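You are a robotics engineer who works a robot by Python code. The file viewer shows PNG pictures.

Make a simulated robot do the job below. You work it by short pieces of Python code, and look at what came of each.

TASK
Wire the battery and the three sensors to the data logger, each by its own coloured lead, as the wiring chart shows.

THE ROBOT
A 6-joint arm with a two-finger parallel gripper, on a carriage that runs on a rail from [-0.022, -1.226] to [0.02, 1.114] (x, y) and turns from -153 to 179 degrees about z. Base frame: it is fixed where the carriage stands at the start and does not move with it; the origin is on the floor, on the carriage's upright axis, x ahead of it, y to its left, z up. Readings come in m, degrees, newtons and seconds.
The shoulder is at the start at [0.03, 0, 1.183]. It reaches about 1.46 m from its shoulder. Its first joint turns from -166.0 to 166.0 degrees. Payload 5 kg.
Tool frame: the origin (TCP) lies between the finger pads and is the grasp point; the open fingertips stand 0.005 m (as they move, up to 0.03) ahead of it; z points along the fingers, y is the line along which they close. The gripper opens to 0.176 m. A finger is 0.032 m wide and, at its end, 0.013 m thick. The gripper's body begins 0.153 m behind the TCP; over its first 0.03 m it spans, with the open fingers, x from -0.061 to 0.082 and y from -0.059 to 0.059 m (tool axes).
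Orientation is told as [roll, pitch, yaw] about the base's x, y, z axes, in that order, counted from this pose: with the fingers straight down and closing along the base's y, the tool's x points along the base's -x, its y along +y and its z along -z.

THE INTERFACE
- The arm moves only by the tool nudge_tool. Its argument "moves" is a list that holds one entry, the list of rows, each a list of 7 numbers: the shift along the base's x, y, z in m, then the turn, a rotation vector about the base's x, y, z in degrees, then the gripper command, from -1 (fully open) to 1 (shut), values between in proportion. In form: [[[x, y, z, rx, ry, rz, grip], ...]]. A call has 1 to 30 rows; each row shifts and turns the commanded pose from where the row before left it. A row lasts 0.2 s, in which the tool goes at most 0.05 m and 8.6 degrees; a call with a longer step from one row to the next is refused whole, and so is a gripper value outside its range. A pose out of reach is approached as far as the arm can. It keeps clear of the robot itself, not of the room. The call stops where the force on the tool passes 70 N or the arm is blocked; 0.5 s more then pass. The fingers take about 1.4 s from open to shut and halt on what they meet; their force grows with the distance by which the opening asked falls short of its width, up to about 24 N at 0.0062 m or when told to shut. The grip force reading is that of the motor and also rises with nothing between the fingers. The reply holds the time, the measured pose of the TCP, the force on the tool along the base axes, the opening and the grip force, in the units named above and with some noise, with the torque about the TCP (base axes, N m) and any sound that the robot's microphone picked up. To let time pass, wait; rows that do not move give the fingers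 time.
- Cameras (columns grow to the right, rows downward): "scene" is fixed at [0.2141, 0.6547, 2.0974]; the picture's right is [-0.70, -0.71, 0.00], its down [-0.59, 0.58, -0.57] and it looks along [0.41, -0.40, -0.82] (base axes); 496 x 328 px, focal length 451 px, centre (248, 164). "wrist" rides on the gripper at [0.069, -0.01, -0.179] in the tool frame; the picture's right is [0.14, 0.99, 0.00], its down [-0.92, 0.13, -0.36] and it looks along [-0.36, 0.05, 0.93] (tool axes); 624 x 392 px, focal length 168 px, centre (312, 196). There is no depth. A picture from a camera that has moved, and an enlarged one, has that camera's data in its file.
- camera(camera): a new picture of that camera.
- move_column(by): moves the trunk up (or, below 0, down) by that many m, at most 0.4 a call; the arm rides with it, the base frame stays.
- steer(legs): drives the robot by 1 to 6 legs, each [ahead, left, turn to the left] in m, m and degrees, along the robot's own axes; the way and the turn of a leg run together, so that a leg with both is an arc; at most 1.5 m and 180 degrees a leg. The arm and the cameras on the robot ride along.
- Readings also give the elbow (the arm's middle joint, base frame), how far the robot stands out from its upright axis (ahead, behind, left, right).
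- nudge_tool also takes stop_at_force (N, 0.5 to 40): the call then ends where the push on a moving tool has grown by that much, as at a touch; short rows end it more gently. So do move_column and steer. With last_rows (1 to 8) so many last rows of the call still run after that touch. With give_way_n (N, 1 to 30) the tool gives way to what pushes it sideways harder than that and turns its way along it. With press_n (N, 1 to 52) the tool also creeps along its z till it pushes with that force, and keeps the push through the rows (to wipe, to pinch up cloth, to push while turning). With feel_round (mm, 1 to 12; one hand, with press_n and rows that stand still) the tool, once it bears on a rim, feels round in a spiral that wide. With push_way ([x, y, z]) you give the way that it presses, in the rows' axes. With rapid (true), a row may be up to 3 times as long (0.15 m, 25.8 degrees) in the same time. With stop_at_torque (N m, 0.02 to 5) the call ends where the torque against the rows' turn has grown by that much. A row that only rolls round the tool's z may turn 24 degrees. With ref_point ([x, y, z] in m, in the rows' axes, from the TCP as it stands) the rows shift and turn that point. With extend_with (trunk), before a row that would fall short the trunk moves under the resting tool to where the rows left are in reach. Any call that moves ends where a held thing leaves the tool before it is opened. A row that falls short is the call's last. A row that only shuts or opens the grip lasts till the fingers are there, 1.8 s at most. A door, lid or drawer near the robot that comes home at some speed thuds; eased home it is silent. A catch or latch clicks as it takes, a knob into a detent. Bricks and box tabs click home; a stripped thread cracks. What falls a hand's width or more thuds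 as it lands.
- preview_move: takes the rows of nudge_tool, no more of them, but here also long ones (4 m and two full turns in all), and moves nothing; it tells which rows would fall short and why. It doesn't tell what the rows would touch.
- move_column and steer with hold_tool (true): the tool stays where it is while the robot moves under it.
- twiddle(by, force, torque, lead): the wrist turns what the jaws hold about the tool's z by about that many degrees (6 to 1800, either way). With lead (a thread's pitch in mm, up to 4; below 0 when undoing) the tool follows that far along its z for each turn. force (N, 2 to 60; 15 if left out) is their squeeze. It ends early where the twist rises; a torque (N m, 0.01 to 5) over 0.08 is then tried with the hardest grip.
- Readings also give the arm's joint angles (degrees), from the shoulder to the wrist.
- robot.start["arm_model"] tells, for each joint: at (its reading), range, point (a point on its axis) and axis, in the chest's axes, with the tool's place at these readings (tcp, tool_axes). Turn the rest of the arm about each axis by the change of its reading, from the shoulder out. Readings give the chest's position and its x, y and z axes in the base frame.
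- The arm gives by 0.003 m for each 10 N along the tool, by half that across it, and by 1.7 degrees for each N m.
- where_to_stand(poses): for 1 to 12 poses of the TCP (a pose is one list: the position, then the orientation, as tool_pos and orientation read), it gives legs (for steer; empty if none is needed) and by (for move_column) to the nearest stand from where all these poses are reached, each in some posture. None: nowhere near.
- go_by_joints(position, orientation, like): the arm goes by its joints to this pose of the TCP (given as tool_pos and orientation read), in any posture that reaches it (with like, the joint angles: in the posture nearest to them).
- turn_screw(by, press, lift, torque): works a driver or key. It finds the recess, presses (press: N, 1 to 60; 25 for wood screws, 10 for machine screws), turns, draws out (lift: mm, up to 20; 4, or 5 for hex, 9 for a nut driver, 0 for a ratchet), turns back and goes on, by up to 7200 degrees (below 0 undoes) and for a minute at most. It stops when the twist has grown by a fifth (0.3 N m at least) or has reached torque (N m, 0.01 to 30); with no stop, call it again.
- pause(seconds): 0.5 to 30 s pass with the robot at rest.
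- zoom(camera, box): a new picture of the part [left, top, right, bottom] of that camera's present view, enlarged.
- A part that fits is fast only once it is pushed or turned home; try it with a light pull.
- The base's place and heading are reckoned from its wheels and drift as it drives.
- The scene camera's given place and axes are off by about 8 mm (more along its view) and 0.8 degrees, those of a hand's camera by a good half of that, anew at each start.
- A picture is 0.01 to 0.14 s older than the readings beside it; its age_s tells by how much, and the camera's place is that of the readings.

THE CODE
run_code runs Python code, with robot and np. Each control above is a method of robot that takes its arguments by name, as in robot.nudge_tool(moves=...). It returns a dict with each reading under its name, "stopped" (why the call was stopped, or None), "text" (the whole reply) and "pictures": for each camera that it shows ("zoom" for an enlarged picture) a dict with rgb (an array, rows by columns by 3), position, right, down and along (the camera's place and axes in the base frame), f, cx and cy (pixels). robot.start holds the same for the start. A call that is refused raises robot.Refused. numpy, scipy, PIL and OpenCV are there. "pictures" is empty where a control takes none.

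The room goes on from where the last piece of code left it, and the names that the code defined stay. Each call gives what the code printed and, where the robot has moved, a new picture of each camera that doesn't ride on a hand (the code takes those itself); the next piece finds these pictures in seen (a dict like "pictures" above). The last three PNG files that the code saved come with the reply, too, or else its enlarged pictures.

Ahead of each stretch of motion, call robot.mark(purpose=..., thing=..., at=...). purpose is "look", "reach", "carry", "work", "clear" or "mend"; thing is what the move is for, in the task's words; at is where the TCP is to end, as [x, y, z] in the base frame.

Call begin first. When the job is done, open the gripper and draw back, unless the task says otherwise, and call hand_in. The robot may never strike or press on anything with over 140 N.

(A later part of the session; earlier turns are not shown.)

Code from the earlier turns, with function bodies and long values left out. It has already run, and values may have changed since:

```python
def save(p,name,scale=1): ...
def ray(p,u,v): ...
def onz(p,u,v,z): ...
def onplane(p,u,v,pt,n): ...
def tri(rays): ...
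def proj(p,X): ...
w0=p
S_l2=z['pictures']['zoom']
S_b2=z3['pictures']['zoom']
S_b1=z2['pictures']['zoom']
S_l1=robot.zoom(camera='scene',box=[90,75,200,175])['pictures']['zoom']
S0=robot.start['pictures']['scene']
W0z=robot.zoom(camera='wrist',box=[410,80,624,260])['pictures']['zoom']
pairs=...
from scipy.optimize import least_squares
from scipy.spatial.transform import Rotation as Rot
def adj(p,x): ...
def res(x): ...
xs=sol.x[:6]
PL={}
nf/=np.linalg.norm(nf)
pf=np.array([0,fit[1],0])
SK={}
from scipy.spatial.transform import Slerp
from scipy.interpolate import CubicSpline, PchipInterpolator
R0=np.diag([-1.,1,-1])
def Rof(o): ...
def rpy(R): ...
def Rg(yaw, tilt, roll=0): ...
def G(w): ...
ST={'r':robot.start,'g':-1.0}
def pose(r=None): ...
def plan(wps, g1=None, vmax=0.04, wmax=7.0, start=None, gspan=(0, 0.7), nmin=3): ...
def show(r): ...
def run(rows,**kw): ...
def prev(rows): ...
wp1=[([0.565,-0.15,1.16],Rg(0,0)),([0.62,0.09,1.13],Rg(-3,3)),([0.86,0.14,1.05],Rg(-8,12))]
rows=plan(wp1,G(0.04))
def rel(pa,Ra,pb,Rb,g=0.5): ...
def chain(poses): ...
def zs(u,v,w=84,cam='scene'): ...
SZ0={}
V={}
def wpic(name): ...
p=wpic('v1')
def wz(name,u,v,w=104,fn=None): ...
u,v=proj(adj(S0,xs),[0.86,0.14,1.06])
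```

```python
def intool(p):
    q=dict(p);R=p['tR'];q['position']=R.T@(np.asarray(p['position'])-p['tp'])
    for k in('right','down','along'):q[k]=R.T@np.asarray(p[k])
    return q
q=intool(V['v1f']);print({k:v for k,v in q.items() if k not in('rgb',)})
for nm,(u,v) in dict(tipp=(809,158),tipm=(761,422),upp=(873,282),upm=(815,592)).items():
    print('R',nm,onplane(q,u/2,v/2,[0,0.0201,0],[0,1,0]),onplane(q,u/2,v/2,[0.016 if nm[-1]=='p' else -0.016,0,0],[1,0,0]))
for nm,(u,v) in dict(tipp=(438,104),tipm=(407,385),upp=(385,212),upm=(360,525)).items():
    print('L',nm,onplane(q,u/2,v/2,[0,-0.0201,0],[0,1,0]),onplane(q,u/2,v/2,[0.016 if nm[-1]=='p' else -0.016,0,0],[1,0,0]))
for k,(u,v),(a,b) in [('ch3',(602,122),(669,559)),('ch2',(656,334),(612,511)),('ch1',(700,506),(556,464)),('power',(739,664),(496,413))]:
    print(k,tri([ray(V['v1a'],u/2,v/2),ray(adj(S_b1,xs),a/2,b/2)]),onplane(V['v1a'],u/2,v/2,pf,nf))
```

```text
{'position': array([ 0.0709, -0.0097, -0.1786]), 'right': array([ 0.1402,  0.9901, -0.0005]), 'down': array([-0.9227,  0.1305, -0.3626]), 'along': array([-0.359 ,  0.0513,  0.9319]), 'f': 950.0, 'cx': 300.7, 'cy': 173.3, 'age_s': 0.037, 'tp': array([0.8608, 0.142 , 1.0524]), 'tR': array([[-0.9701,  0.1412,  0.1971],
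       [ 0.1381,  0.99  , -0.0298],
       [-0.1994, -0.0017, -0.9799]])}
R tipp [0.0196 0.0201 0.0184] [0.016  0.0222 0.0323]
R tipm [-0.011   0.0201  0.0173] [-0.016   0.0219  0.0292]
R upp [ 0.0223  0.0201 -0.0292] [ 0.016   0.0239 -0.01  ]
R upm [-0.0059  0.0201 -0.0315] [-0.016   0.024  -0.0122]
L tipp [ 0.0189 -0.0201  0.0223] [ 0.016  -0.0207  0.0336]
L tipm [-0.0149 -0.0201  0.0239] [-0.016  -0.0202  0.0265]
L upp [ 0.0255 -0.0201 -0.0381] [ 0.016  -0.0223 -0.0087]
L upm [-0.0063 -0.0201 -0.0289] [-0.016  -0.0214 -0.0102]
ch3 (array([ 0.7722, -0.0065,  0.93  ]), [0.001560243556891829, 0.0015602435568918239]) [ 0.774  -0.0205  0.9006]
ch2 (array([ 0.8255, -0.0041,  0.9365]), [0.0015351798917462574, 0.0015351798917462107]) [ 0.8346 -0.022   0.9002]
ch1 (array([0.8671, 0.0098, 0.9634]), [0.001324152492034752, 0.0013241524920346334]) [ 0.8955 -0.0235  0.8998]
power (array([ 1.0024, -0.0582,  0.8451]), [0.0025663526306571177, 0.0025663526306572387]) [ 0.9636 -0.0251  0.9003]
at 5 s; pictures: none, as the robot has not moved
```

```python
for i in range(4):
    p=robot.camera(camera='wrist')['pictures']['wrist'];print(p['position'],p['along'],p['right'])
r=run(plan([([1.08,0.10,1.01],Rg(-12,17)),([1.203,0.067,0.961],Rg(-14,20))]))
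p=wpic('v2');save(p,'w.png',2)
u,v=proj(p,PL['blue_far'][1]);wz('v2p',u,v,110,'a.png')
print(intool(p)['position'])
```

```text
[0.7554 0.1475 1.2133] [ 0.5392 -0.0266 -0.8417] [ 0.0037  0.9996 -0.0292]
[0.7554 0.1475 1.2133] [ 0.5392 -0.0266 -0.8417] [ 0.0037  0.9996 -0.0292]
[0.7554 0.1475 1.2133] [ 0.5392 -0.0266 -0.8417] [ 0.0037  0.9996 -0.0292]
[0.7554 0.1475 1.2133] [ 0.5392 -0.0266 -0.8417] [ 0.0037  0.9996 -0.0292]
t 7.8 pos [1.2022, 0.063, 0.9606] ori [0.0, -20.0, -13.9] F [0.2, 0.0, -0.1] T [0.02, -0.03, 0.01] w 0.0398 gf 0.0 J [-4.9, 66.1, 0.0, 45.6, -8.4, 49.5, 23.2] stop None
  >> ["joints allow a turn about the tool's z of: [150.0, -190.0]"]
[ 0.0685 -0.0089 -0.179 ]
at 8 s; pictures: scene, w.png, a.png
```

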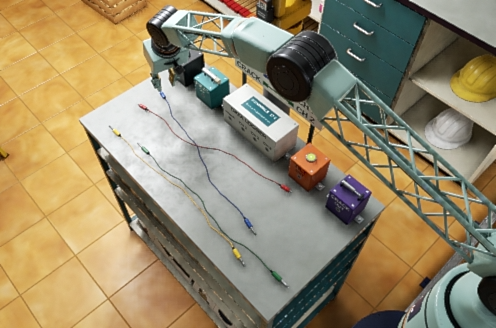

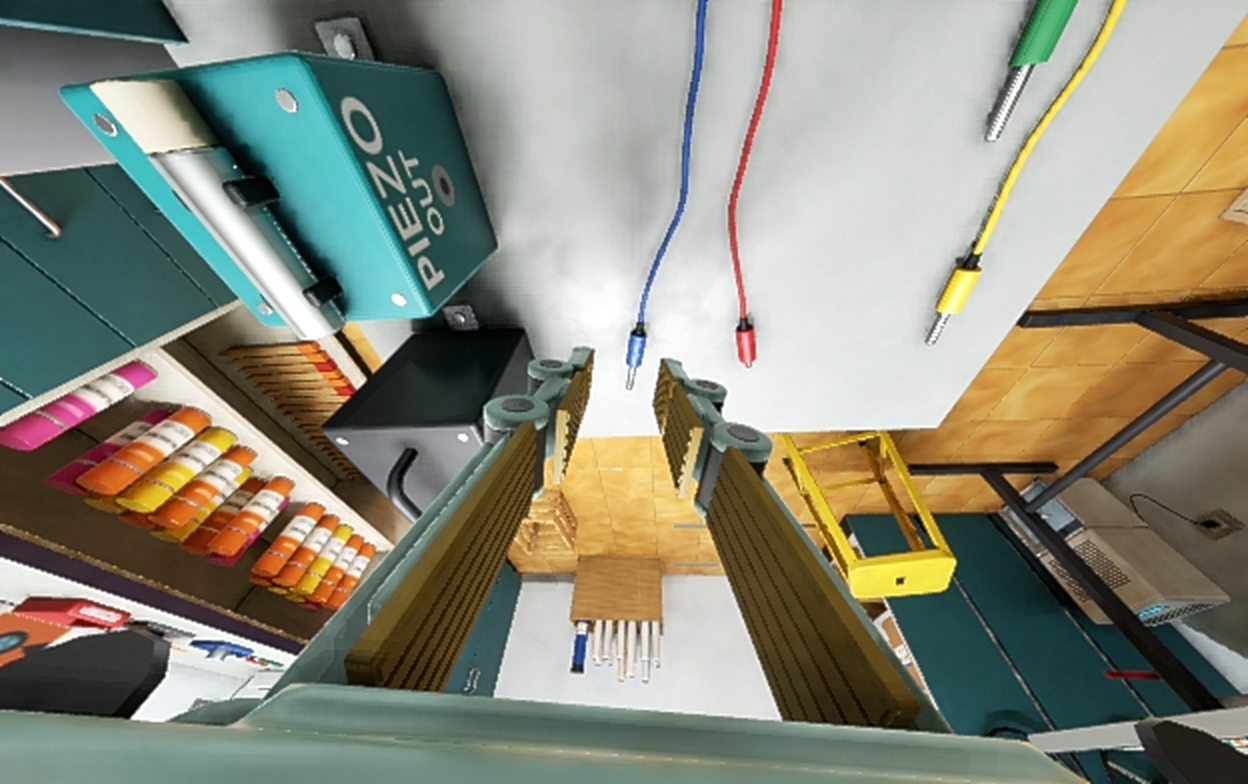

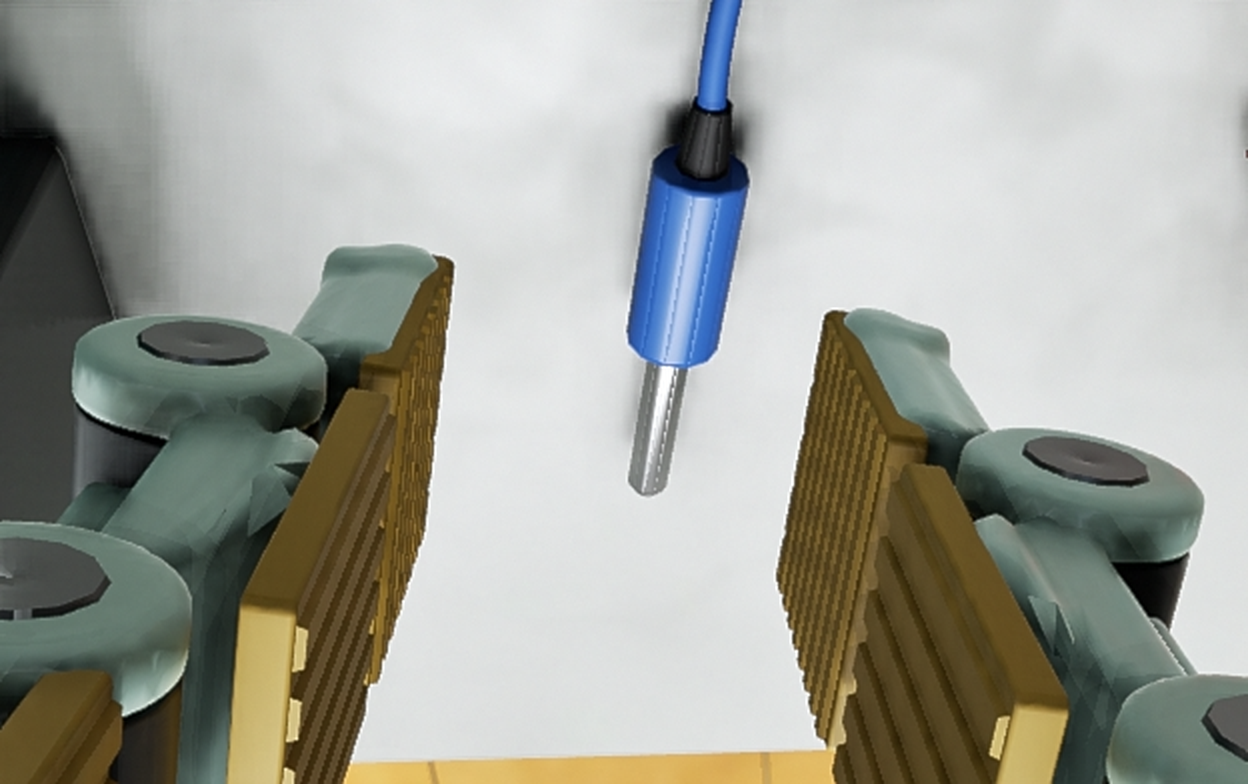

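```python
wz('v2pz',175,95,170,'a.png');wz('v2gy',490,95,260,'b.png');wz('v2r',372,170,104,'c.png')
for zz in(0.870,0.877):
    print([onz(V['v2p'],u/2,v/2,zz) for u,v in[(647,484),(673,342),(700,172)]])
for k in('v1','v2'): 
    q=intool(V[k]);print(q['right'],q['down'],q['along'])
```

```text
[array([1.2776, 0.0555, 0.87  ]), array([1.2495, 0.0624, 0.87  ]), array([1.22  , 0.0689, 0.87  ])]
[array([1.2717, 0.0564, 0.877 ]), array([1.2444, 0.063 , 0.877 ]), array([1.2158, 0.0694, 0.877 ])]
[ 0.1402  0.9901 -0.0005] [-0.9227  0.1305 -0.3626] [-0.359   0.0513  0.9319]
[0.1396 0.9902 0.0012] [-0.9224  0.1304 -0.3639] [-0.3605  0.0498  0.9315]
at 8 s; pictures: a.png, b.png, c.png
```

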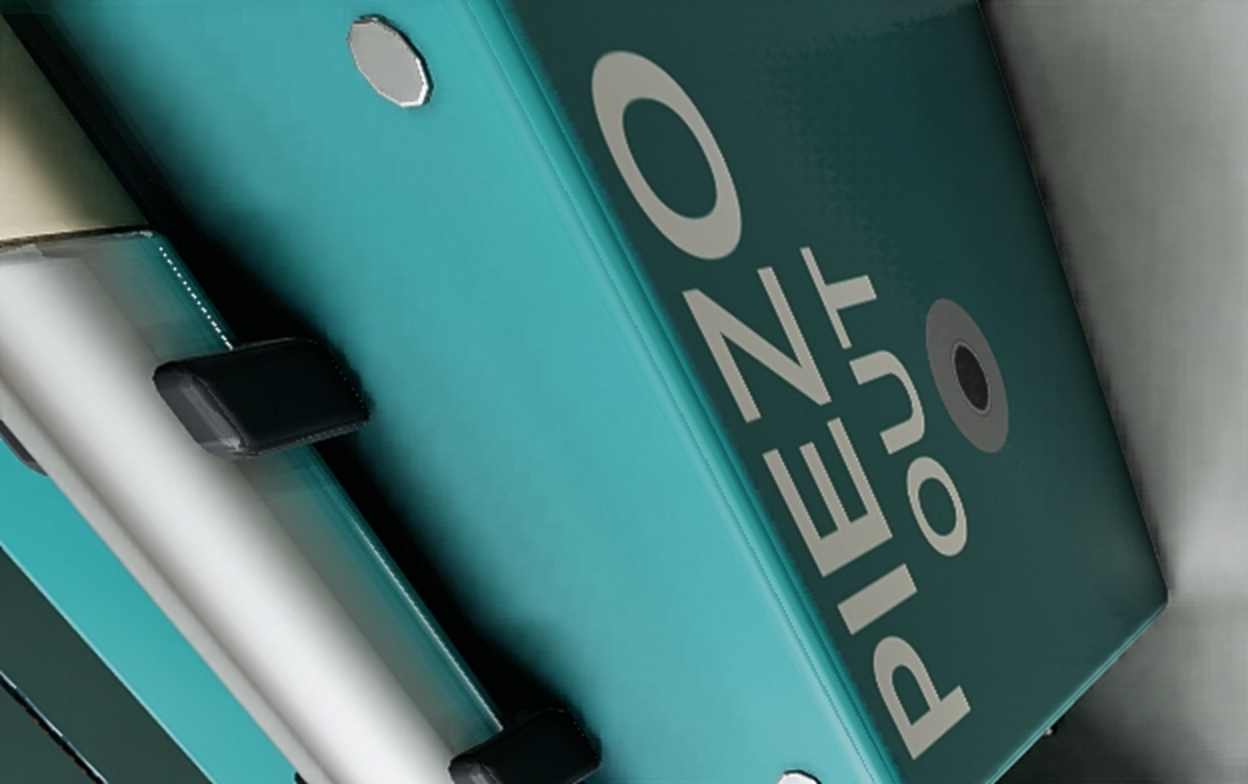

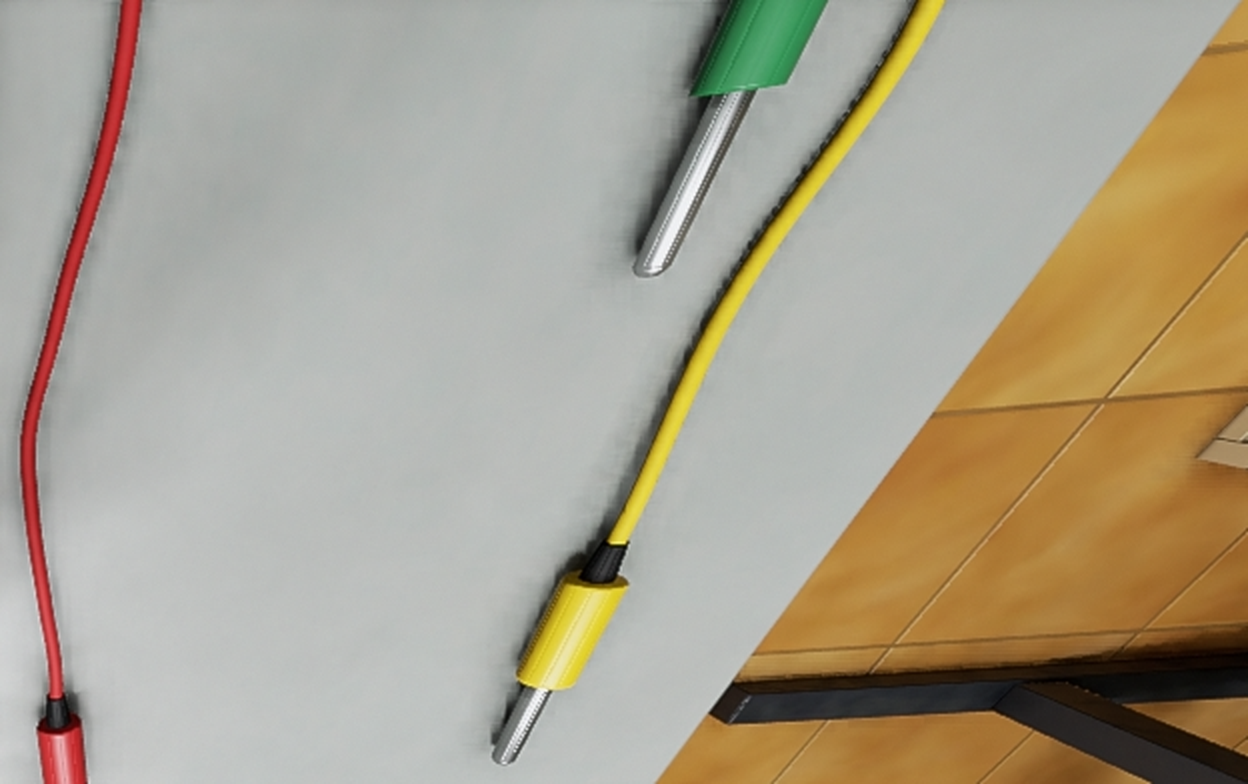

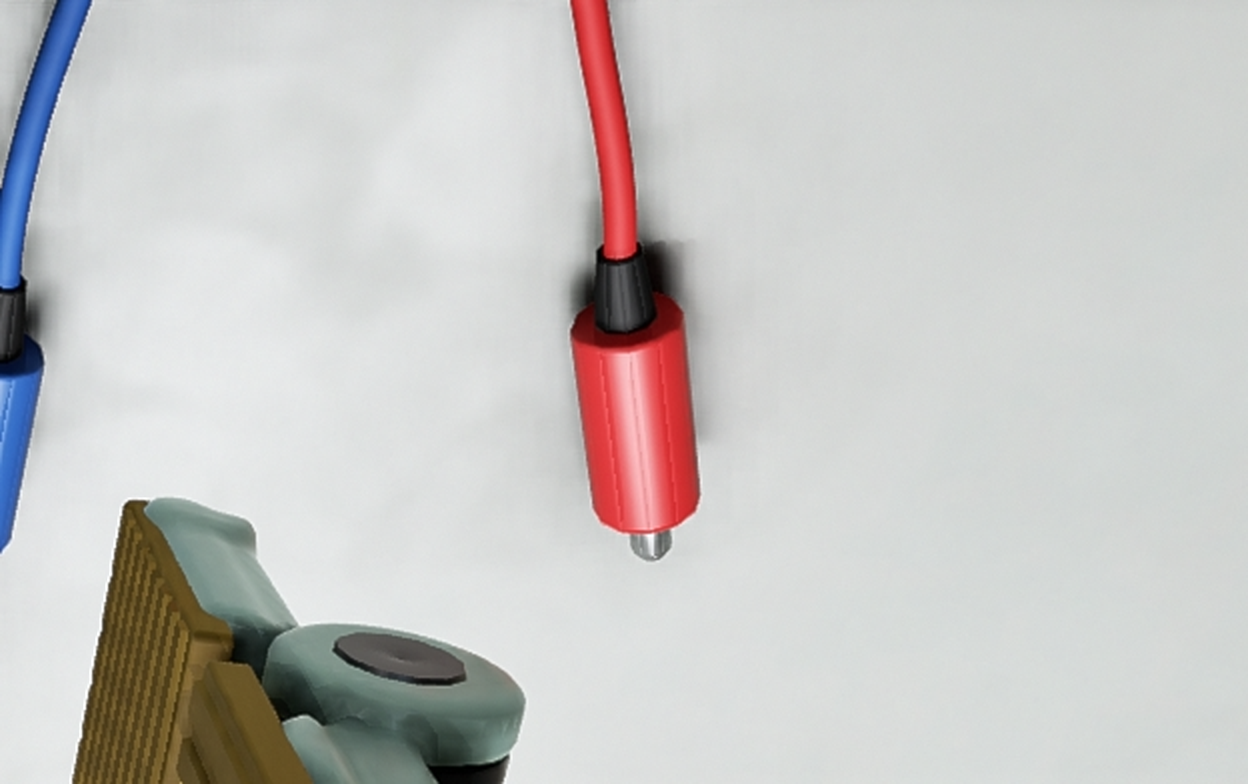

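```python
CT=np.array([0.069,-0.01,-0.179])
CA=np.array([[0.1400,0.9902,0.0002],[-0.9227,0.1303,-0.3629],[-0.3594,0.0508,0.9318]]).T  # columns right,down,along in tool axes
U,_,Vt=np.linalg.svd(CA);CA=U@Vt
def toolpose(p):
    M=np.array([p['right'],p['down'],p['along']]).T;U,_,Vt=np.linalg.svd(M@CA.T);R=U@Vt
    return np.asarray(p['position'])-R@CT,R
V.update(S_b1=S_b1,S_b2=S_b2,S_l1=S_l1,S_l2=S_l2,v0z=W0z)
OBS=[]
def ob(view,sig,**k):
    for n,(u,v) in k.items(): OBS.append((n,view,u/2,v/2,sig/2))
names={'p_b+':'p_bp','p_b-':'p_bm','p_f+':'p_fp','p_f-':'p_fm','o_b-':'o_bm','o_f-':'o_fm','o_f+':'o_fp','gtip':'T_gn','ytip':'T_yn','btip':'T_bn','gback':'T_gnb','yback':'T_ynb','bback':'T_bnb'}
for k,(S,a,b) in pairs.items():
    if k=='corner':continue
    n=names.get(k,k);sg=3 if n.startswith('T_') else 1.5
    ob('S_b2' if S is S_b2 else 'S_l2',sg,**{n:a});ob('v0z',sg,**{n:b})
ob('S_b1',1.5,K_piezo=(369,306),K_bat=(240,197),K_power=(496,413),K_ch1=(556,464),K_ch2=(612,511),K_ch3=(669,559),z_fm=(405,271),z_bm=(474,226),z_fp=(347,224),z_bp=(414,178),b_fm=(276,156),b_bm=(355,110),l_fm=(712,509),l_bm=(800,440),l_bp=(574,262),lbolt=(765,591))
ob('S_b2',1.5,K_tilt=(353,309),K_crack=(566,488))
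ob('S_l1',3,T_gf=(449,447),T_yf=(262,335),T_bf=(583,86),T_rf=(452,194),T_bfb=(634,164),T_rfb=(519,231),T_yfb=(339,404))
ob('S_l2',3,T_rnb=(641,73))
ob('v1',1.5,l_bm=(191,164),l_bp=(354,455),lbolt=(374,136),T_rnb=(482,32),T_bnb=(712,10),T_bf=(576,541))
ob('v1a',2,l_fm=(339,15),K_ch3=(602,122),K_ch2=(656,334),K_ch1=(700,506),K_power=(739,664))
ob('v2',1.5,z_bm=(105,125),z_fp=(399,299),z_bp=(265,309),b_fm=(463,437),b_bm=(342,441))
ob('v2pz',3,K_piezo=(970,376),z_fm=(389,62))
ob('v2gy',4,T_gf=(650,268),T_yf=(503,758),T_yfb=(619,542))
ob('v2p',4,T_bf=(647,484),T_bfb=(712,103));ob('v2r',4,T_rf=(652,548),T_rfb=(619,252))
FING=[('v1f',809,158,1,1,0),('v1f',761,422,-1,1,0),('v1f',873,282,1,1,1),('v1f',815,592,-1,1,1),('v1f',438,104,1,-1,0),('v1f',407,385,-1,-1,0),('v1f',385,212,1,-1,1),('v1f',360,525,-1,-1,1)]
import re
def stn(v): return re.match(r'v\d+',v).group(0) if v[0]=='v' else None
def wcam(p,xw,dp=np.zeros(6),tool=False):
    t,R=toolpose(p)
    if tool:t,R=np.zeros(3),np.eye(3)
    R=Rot.from_rotvec(dp[:3]).as_matrix()@R;t=t+dp[3:]
    M=R@Rot.from_rotvec(xw[:3]).as_matrix()@CA;q=dict(p);q['position']=t+R@(CT+xw[3:]);q['right'],q['down'],q['along']=M.T;return q
BA={'xs':xs.copy(),'xw':np.zeros(6),'P':{}}
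EXTRA=[]
def ba(verbose=True):
    pts=sorted({o[0] for o in OBS});sts=sorted({stn(o[1]) for o in OBS if stn(o[1])})
    def init(n):
        if n in BA['P']:return BA['P'][n]
        o=[o for o in OBS if o[0]==n][0];c=adj(V[o[1]],xs) if not stn(o[1]) else V[o[1]]
        return onz(c,o[2],o[3],0.877 if n[:2]=='T_' or 'bolt' in n else 0.905 if n[:2]=='K_' else 0.97)
    x0=np.r_[BA['xs'],BA['xw'],[0.877,0.905,-0.002,-0.02],[0.016,0.0215,0.029,-0.011],np.zeros(6*len(sts)),np.concatenate([init(n) for n in pts])]
    def unpack(x):
        return x[:6],x[6:12],x[12:16],x[16:20],dict(zip(sts,x[20:20+6*len(sts)].reshape(-1,6))),dict(zip(pts,x[20+6*len(sts):].reshape(-1,3)))
    def f(x):
        a,b,g,fg,D,P=unpack(x);r=[]
        cams={v:(wcam(V[v],b,D[stn(v)]) if stn(v) else adj(V[v],a)) for v in {o[1] for o in OBS}}
        for n,v,u,w,s in OBS:r+=list((proj(cams[v],P[n])-[u,w])/s)
        c=wcam(V['v1f'],b,tool=True)
        for v,u,w,sx,sy,k in FING:r+=list((proj(c,[sx*fg[0],sy*fg[1],fg[2+k]])-[u/2,w/2])/2.5)
        r+=[(fg[0]-0.016)/0.0005,(fg[1]-0.021)/0.001,(fg[2]-0.029)/0.002]
        for n in pts:
            if n[:2]=='T_':r.append((P[n][2]-g[0])/0.001)
            if n[:2]=='K_':r+=[(P[n][2]-g[1])/0.0004,(P[n][1]-g[2]-g[3]*P[n][0])/0.0004]
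        for e in EXTRA:r+=list(e(P,g,fg))
        r+=list(a[:3]/np.radians(0.6))+list(a[3:]/0.007)+list(b[:3]/np.radians(0.35))+list(b[3:]/0.0035)
        for d in D.values():r+=list(d[:3]/np.radians(0.08))+list(d[3:]/0.0006)
        return np.array(r)
    s=least_squares(f,x0,loss='soft_l1',f_scale=2,x_scale=0.001);a,b,g,fg,D,P=unpack(s.x)
    BA.update(xs=a,xw=b,g=g,fg=fg,D=D,P=P)
    cov=np.linalg.inv(s.jac.T@s.jac);sd=np.sqrt(np.diag(cov))
    print('cost',round(s.cost,1),'n',len(s.fun)-len(s.x),'scene',np.degrees(a[:3]),a[3:],'wrist',np.degrees(b[:3]),b[3:],'sd',sd[9:12]);print('g',g,'sd',sd[12:16],'fing',fg)
    for i,o in enumerate(OBS):
        if np.abs(s.fun[2*i:2*i+2]).max()>2.5:print('  outlier',o[:2],s.fun[2*i:2*i+2].round(1))
    if verbose:
        for n in pts:
            if n[:2]=='K_' or verbose>1:print(n,P[n])
ba(2)
```

```text
cost 22.7 n 81 scene [-0.6979  0.6448  0.2561] [-0.013   0.001   0.0011] wrist [-0.046   0.1128 -0.2349] [-0.0002 -0.0008  0.0028] sd [0.0011 0.0005 0.0029]
g [ 0.8726  0.9117 -0.0018 -0.0159] sd [0.003  0.0034 0.0031 0.0028] fing [ 0.0161  0.0216  0.0284 -0.0127]
K_bat [ 1.2587 -0.0218  0.9117]
K_ch1 [ 0.8904 -0.0159  0.9117]
K_ch2 [ 0.8323 -0.015   0.9117]
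K_ch3 [ 0.7745 -0.0141  0.9117]
K_crack [ 0.4712 -0.0094  0.9117]
K_piezo [ 1.1004 -0.0193  0.9117]
K_power [ 0.9553 -0.0171  0.9117]
K_tilt [ 0.631  -0.0118  0.9117]
T_bf [1.2728 0.0559 0.8726]
T_bfb [1.2062 0.0713 0.8725]
T_bn [0.5931 0.2141 0.8726]
T_bnb [0.6592 0.1974 0.8728]
T_gf [1.1136 0.2633 0.8724]
T_gn [0.4175 0.2613 0.8723]
T_gnb [0.4856 0.2616 0.8724]
T_rf [1.2552 0.1579 0.8725]
T_rfb [1.2085 0.1478 0.8726]
T_rnb [0.6686 0.0352 0.8727]
T_yf [1.2425 0.2908 0.8725]
T_yfb [1.1748 0.2888 0.8727]
T_yn [0.5453 0.3067 0.8728]
T_ynb [0.6119 0.2905 0.8726]
b_bm [ 1.2143 -0.109   0.9775]
b_fm [ 1.2162 -0.0324  0.9766]
bolt [ 0.4122 -0.0543  0.8714]
bolt2 [ 0.5733 -0.0566  0.8697]
bub [ 0.6307 -0.0573  0.9748]
l_bm [ 0.7499 -0.1121  0.9823]
l_bp [ 0.978  -0.1166  0.9818]
l_fm [ 0.7512 -0.0265  0.9797]
lbolt [ 0.7273 -0.0678  0.8713]
o_bm [ 0.5964 -0.091   0.9656]
o_fm [ 0.5973 -0.023   0.9662]
o_fp [ 0.6655 -0.0242  0.9656]
p_bm [ 0.436  -0.0886  0.9657]
p_bp [ 0.5042 -0.0896  0.9657]
p_fm [ 0.4372 -0.0205  0.9659]
p_fp [ 0.5053 -0.0214  0.9657]
z_bm [ 1.0657 -0.0979  0.9672]
z_bp [ 1.1337 -0.0985  0.9673]
z_fm [ 1.0666 -0.03    0.9669]
z_fp [ 1.135  -0.0325  0.9647]
at 8 s; pictures: none, as the robot has not moved
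```

```python
def cw(name): return wcam(V[name],BA['xw'])
def cs(name): return adj(V[name],BA['xs'])
def cur():
    p=robot.camera(camera='wrist')['pictures']['wrist'];return toolpose(p)
zp=BA['g'][0];c=cw('v2p')
tip,fr,bk=[onz(c,u/2,v/2,zp) for u,v in[(647,484),(673,340),(700,172)]]
print(tip,fr,bk,np.linalg.norm(tip-fr),np.linalg.norm(fr-bk),np.degrees(np.arctan2(*(tip-bk)[1::-1])))
print('dia',np.linalg.norm(onz(c,651/2,166/2,zp)-onz(c,749/2,180/2,zp)),'pin',np.linalg.norm(onz(c,637/2,420/2,zp)-onz(c,678/2,426/2,zp)))
TIPZ=0.029
def grasp_pose(bk,yaw,tilt,ztab,back=0.002,clear=0.001):
    R=Rg(yaw,tilt);d=np.array([np.cos(np.radians(yaw)),np.sin(np.radians(yaw)),0])
    corner=np.array([bk[0],bk[1],ztab+clear])-d*back
    return corner-R@np.array([0.016,0,TIPZ]),R
yaw=float(np.degrees(np.arctan2(*(tip-bk)[1::-1])))
gp,gR=grasp_pose(bk,yaw,17,0.8656);print(gp,cur()[0])
rows=plan([(gp+[0,0,0.009],gR)],G(0.034),start=cur(),vmax=0.02);prev(rows);print(np.array(rows))
```

```text
[1.2735 0.0559 0.8726] [1.2457 0.0625 0.8726] [1.2172 0.0688 0.8726] 0.02859694010587854 0.029115011925226742 -12.887751090766846
dia 0.013807118333801504 pin 0.00642636550747312
[1.2219 0.0677 0.899 ] [1.203  0.0637 0.9609]
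every row is in reach
[[ 0.0021  0.0004 -0.0059  0.0838  0.3301  0.1162  0.5649]
 [ 0.0047  0.001  -0.0132  0.1886  0.7427  0.2615  0.5844]
 [ 0.0063  0.0013 -0.0176  0.2514  0.9903  0.3486  0.6039]
 [ 0.0042  0.0009 -0.0118  0.1676  0.6602  0.2324  0.6136]
 [ 0.0016  0.0003 -0.0044  0.0629  0.2476  0.0872  0.6136]]
at 8 s; pictures: scene
```

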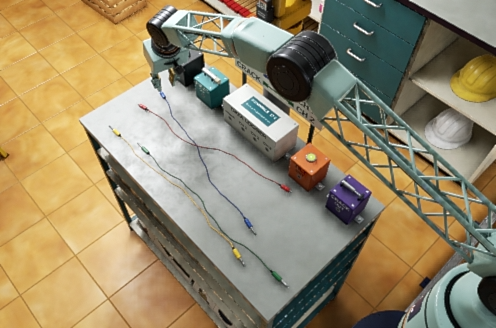

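```python
robot.mark(purpose='reach',thing='blue lead, far plug',at=[float(x) for x in gp])
r=run(plan([(gp+[0,0,0.010],gR)],G(0.030),start=cur(),vmax=0.02))
print(cur()[0]);p=wz('v3p',314,205,110,'a.png')
c=cw('v3p')
print([proj(c,X)*2 for X in (tip,fr,bk)])
```

```text
t 9.7 pos [1.22, 0.0676, 0.9077] ori [0.0, -17.2, -12.7] F [0.3, 1.0, 0.0] T [0.01, -0.02, 0.01] w 0.0299 gf 0.1 J [-4.6, 73.6, 0.0, 33.7, -6.0, 56.3, 19.9] stop None
  >> ["joints allow a turn about the tool's z of: [150.0, -190.0]"]
[1.2204 0.0682 0.9091]
[array([559.0846, 447.8527]), array([589.9713, 280.2596]), array([622.6167,  80.9778])]
at 10 s; pictures: scene, a.png
```

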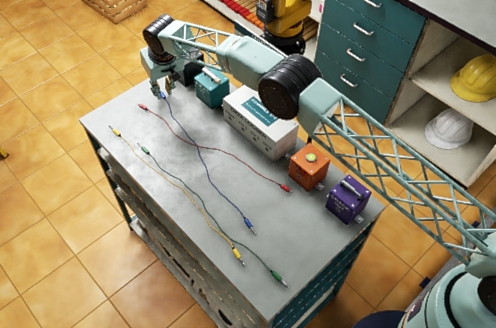

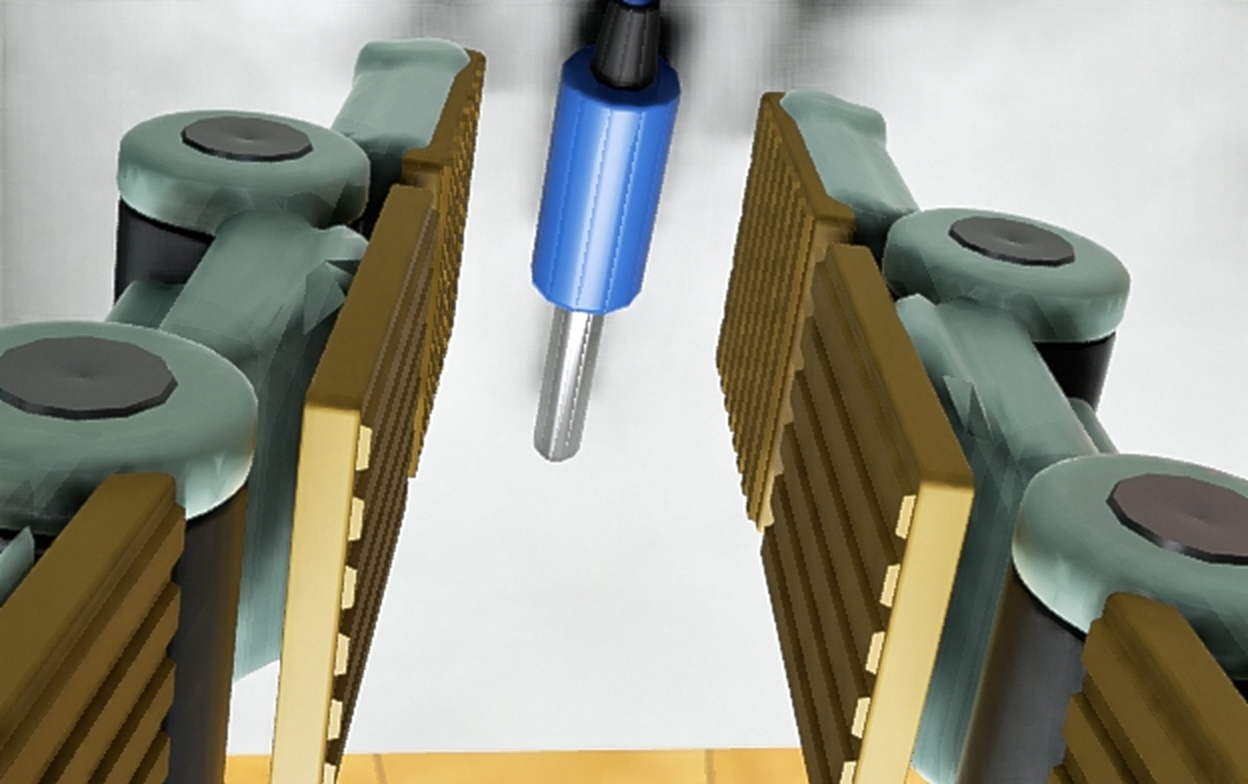

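```python
g=ST['g']
rows=[[0.0002,0,-0.003,0,0,0,g]]*2+[[0.0001,0,-0.001,0,0,0,g]]*10
r=run(rows,stop_at_force=3);print(cur()[0])
```

```text
t 12.6 pos [1.2218, 0.0681, 0.8935] ori [0.0, -17.2, -12.7] F [0.4, 0.5, -0.4] T [-0.02, 0.0, -0.02] w 0.0299 gf 0.0 J [-4.7, 74.6, 0.0, 33.4, -6.1, 55.7, 20.1] stop None
  >> ["joints allow a turn about the tool's z of: [150.0, -190.0]"]
[1.2208 0.0691 0.8927]
at 13 s; pictures: scene
```

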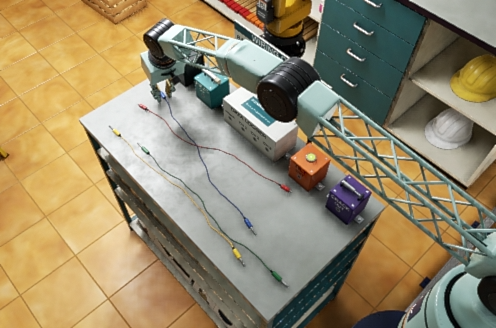

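```python
p=wz('v4p',314,205,110,'a.png')
c=cw('v4p')
print([proj(c,X)*2 for X in (tip,fr,bk)])
u,v=proj(adj(S0,BA['xs']),fr);V['s4']=zs(u,v,60);save(V['s4'],'b.png',2)
```

```text
[array([543.7399, 534.5982]), array([575.418 , 364.1461]), array([609.0901, 159.5847])]
at 13 s; pictures: a.png, b.png
```

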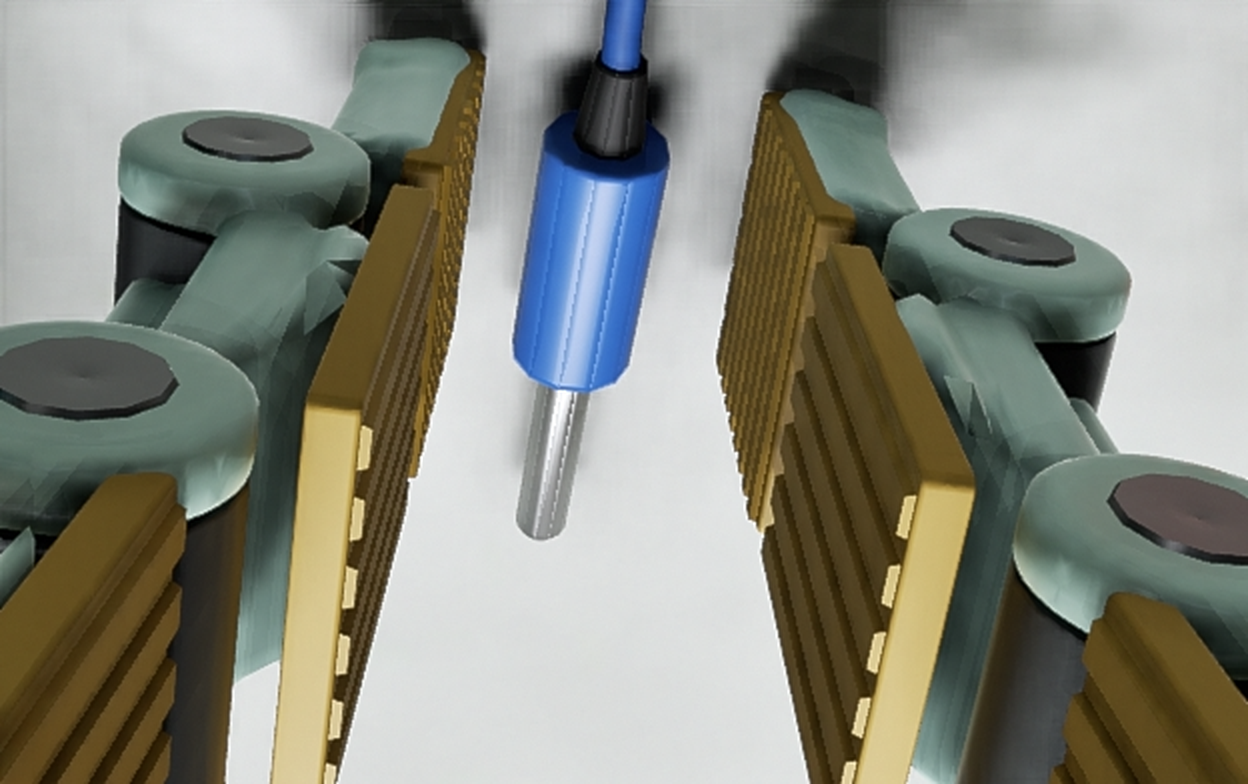

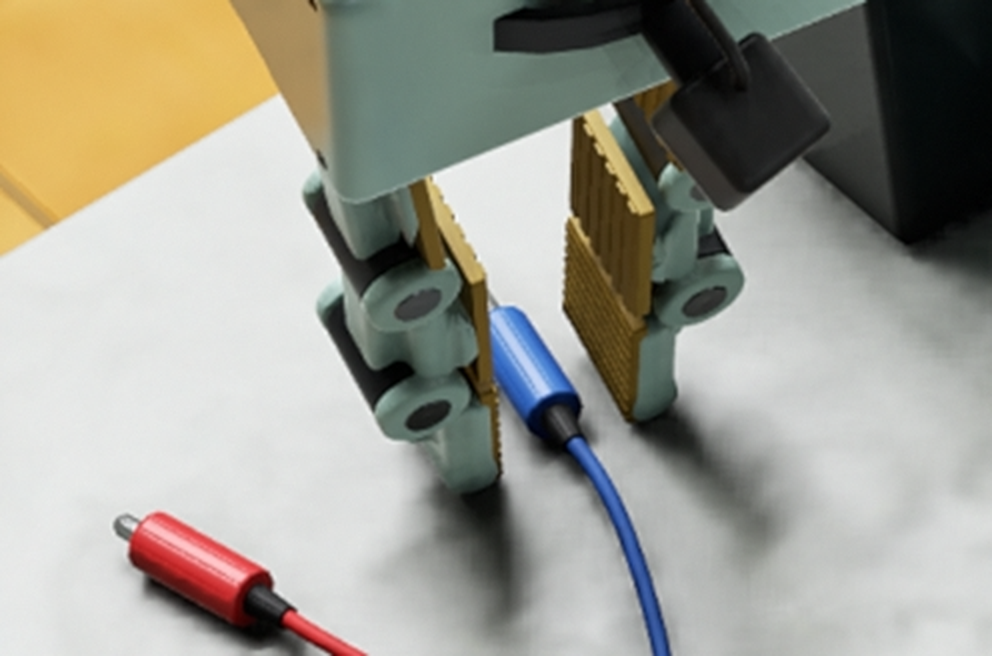

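```python
for nm,o in dict(tip=[(647,484),(557,449),(541,527)],bk=[(700,172),(621,77),(606,146)],fr=[(673,340),(586,281),(571,357)]).items():
    print(nm,tri([ray(cw(v),u/2,w/2) for v,(u,w) in zip(['v2p','v3p','v4p'],o)]))
t,R=cur()
for zz in(0.8726,0.868,0.865,0.862):
    b=onz(cw('v4p'),606/2,146/2,zz);f_=onz(cw('v4p'),571/2,357/2,zz);print(zz,b,R.T@(b-t),np.linalg.norm(b-f_),np.linalg.norm(onz(cw('v4p'),544/2,138/2,zz)-onz(cw('v4p'),669/2,155/2,zz)))
print(t+R@[0.016,0,0.029])
```

```text
tip (array([1.2791, 0.0548, 0.8661]), [0.0003519382268849654, 0.0004405305711133407, 0.00039084716004879203])
bk (array([1.2286, 0.0672, 0.8532]), [0.00046283746700355547, 6.442923844185486e-05, 0.0004035066062676182])
fr (array([1.2505, 0.0615, 0.8659]), [0.0004507876128425841, 0.00036520547510824226, 0.0003793424997582267])
0.8726 [1.2154 0.0686 0.8726] [ 0.0109 -0.0017  0.0177] 0.02978779684910026 0.013424725941855148
0.868 [1.2185 0.0682 0.868 ] [ 0.0093 -0.0014  0.023 ] 0.030603740992104715 0.013792454597961874
0.865 [1.2205 0.0679 0.865 ] [ 0.0082 -0.0012  0.0265] 0.03113587847667298 0.014032277634553255
0.862 [1.2225 0.0676 0.862 ] [ 0.0072 -0.0011  0.0299] 0.031668015961241254 0.014272100671144627
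[1.2143 0.0706 0.8603]
at 13 s; pictures: none, as the robot has not moved
```

```python
rows=[[0.0016,-0.0009,-0.0002,0,0,0,g]]*2+[[0,0,-0.0008,0,0,0,g]]*10
r=run(rows,stop_at_force=3);print(cur()[0])
```

```text
t 13.9 pos [1.2237, 0.0675, 0.8929] ori [0.0, -17.2, -12.7] F [-0.6, 0.4, 0.8] T [-0.03, 0.05, -0.01] w 0.0299 gf 0.1 J [-4.6, 75.0, 0.0, 32.3, -6.0, 56.3, 19.9] stop stopped in row 4: the force on the tool changed by as much as was asked; the commanded pose now lies on the row's line, as far along as the tool got
  >> ["joints allow a turn about the tool's z of: [150.0, -190.0]", "stopped in row 4: the force on the tool changed by as much as was asked; the commanded pose now lies on the row's line, as far along as the tool got"]
[1.2236 0.0667 0.8928]
at 14 s; pictures: scene
```

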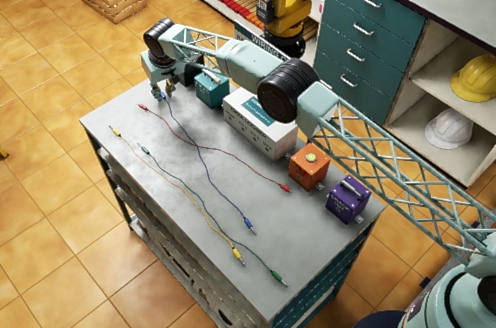

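```python
ZT=0.860
r=run([[0,0,0.0008,0,0,0,g],[0,0,0,0,0,0,1.0]]);print(cur()[0])
p=wz('v5p',314,205,110,'a.png')
```

```text
t 14.7 pos [1.2254, 0.0656, 0.8928] ori [0.0, -17.2, -12.7] F [0.1, -0.5, -0.3] T [-0.01, -0.01, 0.0] w 0.0137 gf 23.9 J [-4.5, 75.2, 0.0, 31.7, -6.0, 56.7, 19.8] stop None
  >> ["joints allow a turn about the tool's z of: [150.0, -190.0]"]
[1.2249 0.0672 0.8928]
at 15 s; pictures: scene, a.png
```

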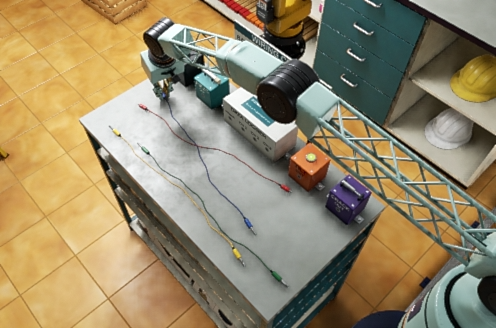

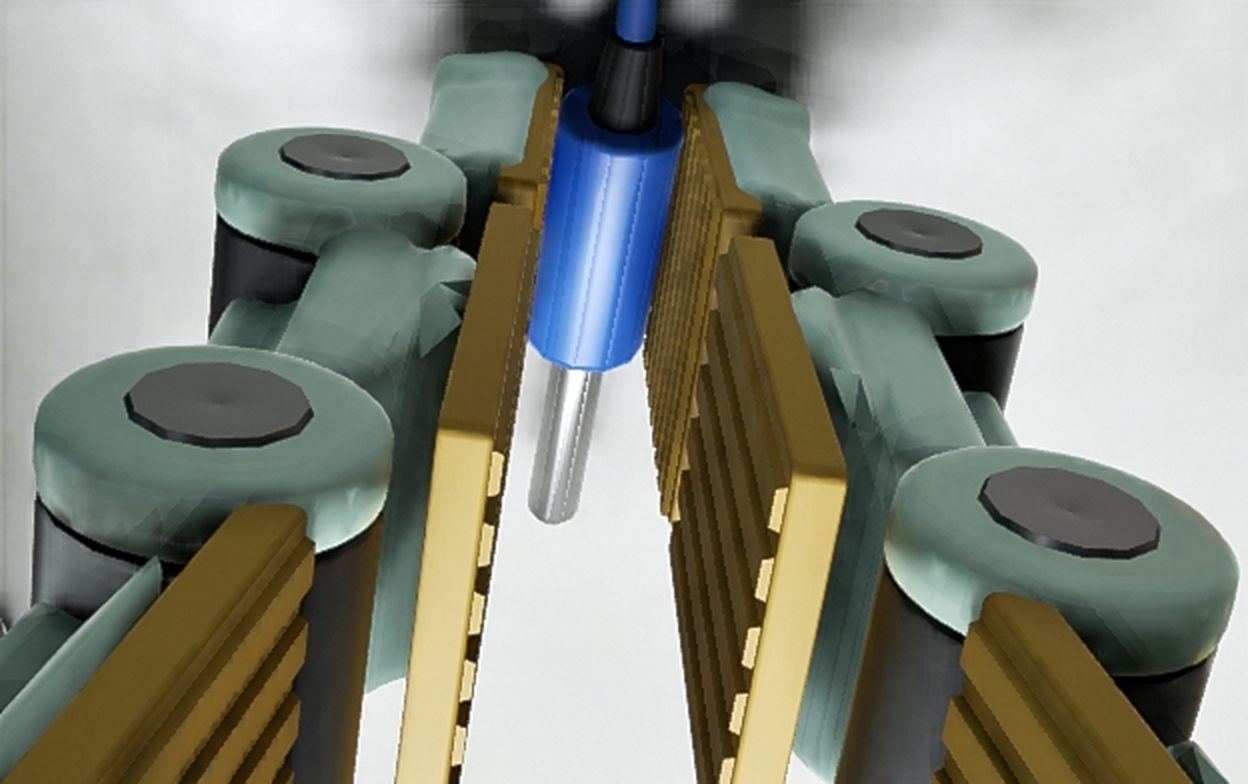

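```python
ob('v3p',3,T_bf=(557,449));ob('v4p',3,T_bf=(541,527))
EXTRA[:]=[lambda P,g,fg:[((g[0]-0.007)-(0.8925-0.016*np.sin(np.radians(17.2))-fg[2]*np.cos(np.radians(17.2))))/0.0007]]
ba()
t,R=cur();c=cw('v5p');zp=BA['g'][0]
Ht,Hf,Hb=[R.T@(onz(c,u/2,v/2,zp)-t) for u,v in[(553,510),(586,338),(620,124)]]
print('in tool',Ht,Hf,Hb,np.linalg.norm(Ht-Hf),np.linalg.norm(Hf-Hb),rpy(R))
```

```text
cost 24.3 n 86 scene [-0.6882  0.6043  0.2465] [-0.0125  0.0015 -0.001 ] wrist [-0.0067  0.0593 -0.2066] [-0.0013 -0.0004  0.0062] sd [0.0008 0.0005 0.0022]
g [ 0.8687  0.9085 -0.0014 -0.0166] sd [0.002  0.0029 0.0031 0.0027] fing [ 0.0159  0.0212  0.0275 -0.0124]
K_bat [ 1.2615 -0.0224  0.9085]
K_ch1 [ 0.8925 -0.0162  0.9085]
K_ch2 [ 0.8344 -0.0153  0.9085]
K_ch3 [ 0.7765 -0.0143  0.9085]
K_crack [ 0.4727 -0.0093  0.9085]
K_piezo [ 1.1028 -0.0198  0.9085]
K_power [ 0.9575 -0.0174  0.9085]
K_tilt [ 0.6327 -0.0119  0.9085]
in tool [-0.0437 -0.0003  0.0388] [-0.0165  0.      0.0304] [ 0.012  -0.0003  0.0215] 0.028447266014030307 0.029893464736554177 [  0.1631 -17.2434 -12.8129]
at 15 s; pictures: none, as the robot has not moved
```

```python
FA=-91.0;NF=-np.array([np.cos(np.radians(FA)),np.sin(np.radians(FA)),0])
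def ins_pose(K,R,H,gap): return np.asarray(K)+NF*gap-R@H,R
Ri=Rg(FA,17.2)
pi_,_=ins_pose(BA['P']['K_ch1'],Ri,Ht,0.028);print(pi_)
robot.mark(purpose='carry',thing='blue lead, to CH 1',at=[float(x) for x in pi_])
rows=plan([([1.205,0.072,0.94],Rg(-16,17.2)),([1.06,0.082,0.955],Rg(-50,17.2)),(pi_,Ri)],start=cur(),vmax=0.03,wmax=6);print(len(rows))
r=run(rows);print(cur()[0])
p=wpic('v6');save(p,'w.png',2);p=wz('v6p',314,215,110,'a.png')
```

```text
[0.8942 0.065  0.9326]
17
t 18.6 pos [0.8954, 0.0643, 0.9323] ori [-0.1, -17.5, -91.2] F [0.6, 0.3, 0.0] T [-0.02, -0.02, 0.0] w 0.0142 gf 23.5 J [-10.7, 50.4, 0.0, 86.5, -22.8, 49.2, 117.8] stop None
  >> ["joints allow a turn about the tool's z of: [50.0, -290.0]"]
[0.8942 0.0645 0.9329]
at 19 s; pictures: scene, w.png, a.png
```

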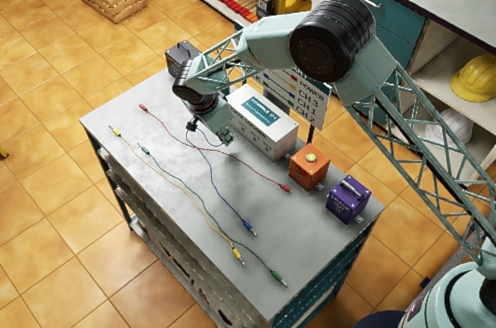

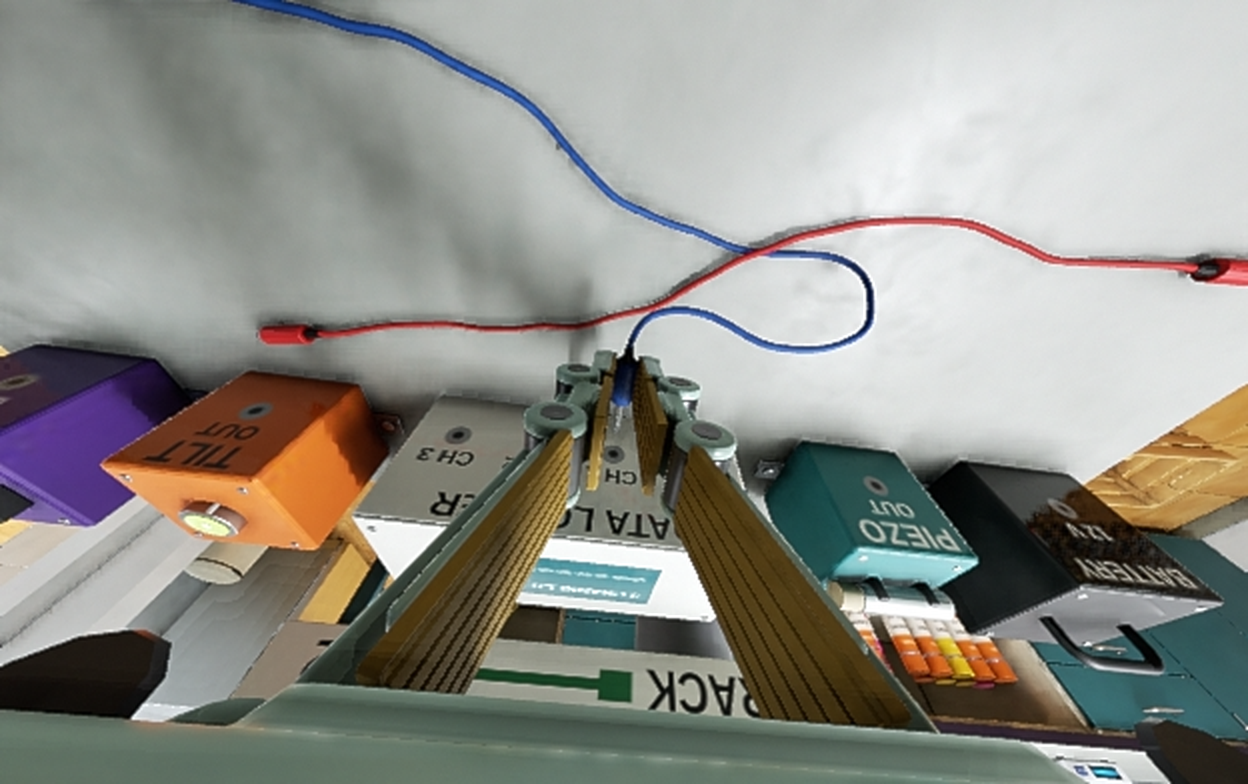

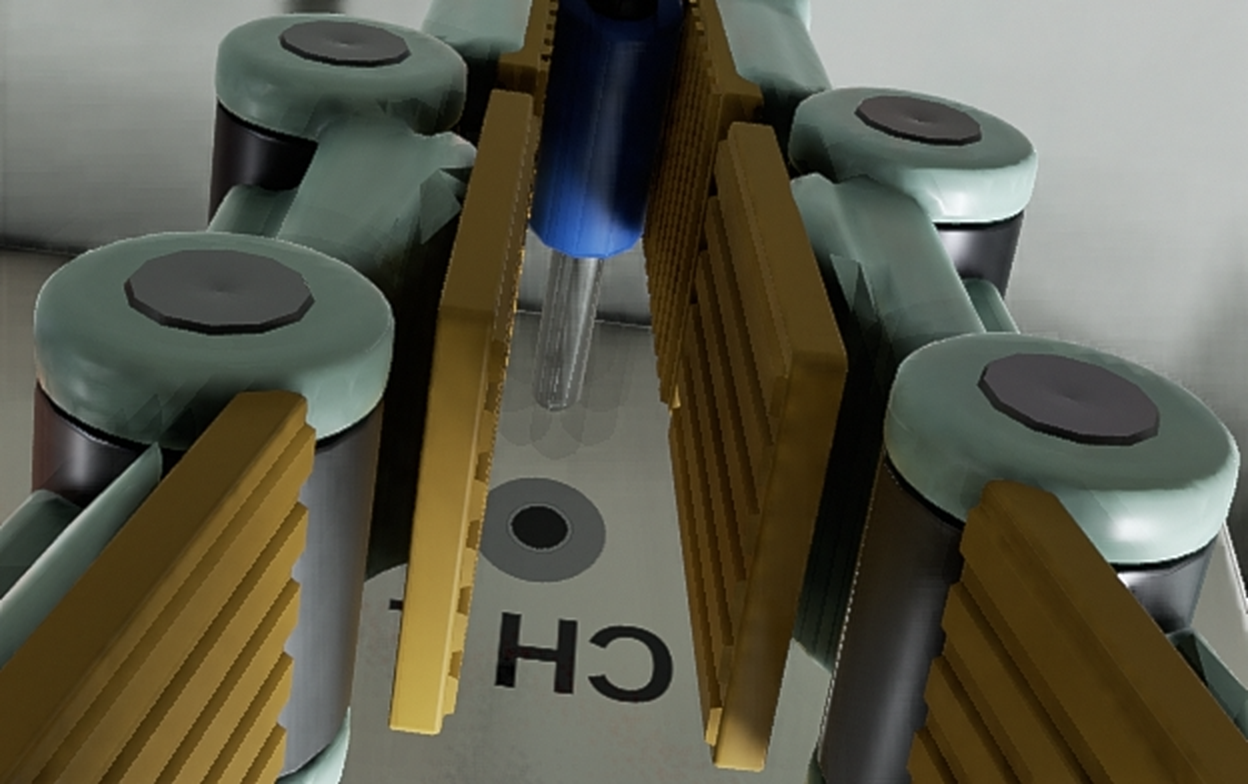

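```python
wz('v6l',130,225,260,'a.png');wz('v6r',490,275,250,'b.png')
print(proj(cw('v6p'),BA['P']['K_ch1'])*2, proj(wcam(V['v6p'],BA['xw'],tool=True),Ht)*2)
```

```text
[531.4206 538.3639] [553.  396.8]
at 19 s; pictures: a.png, b.png
```

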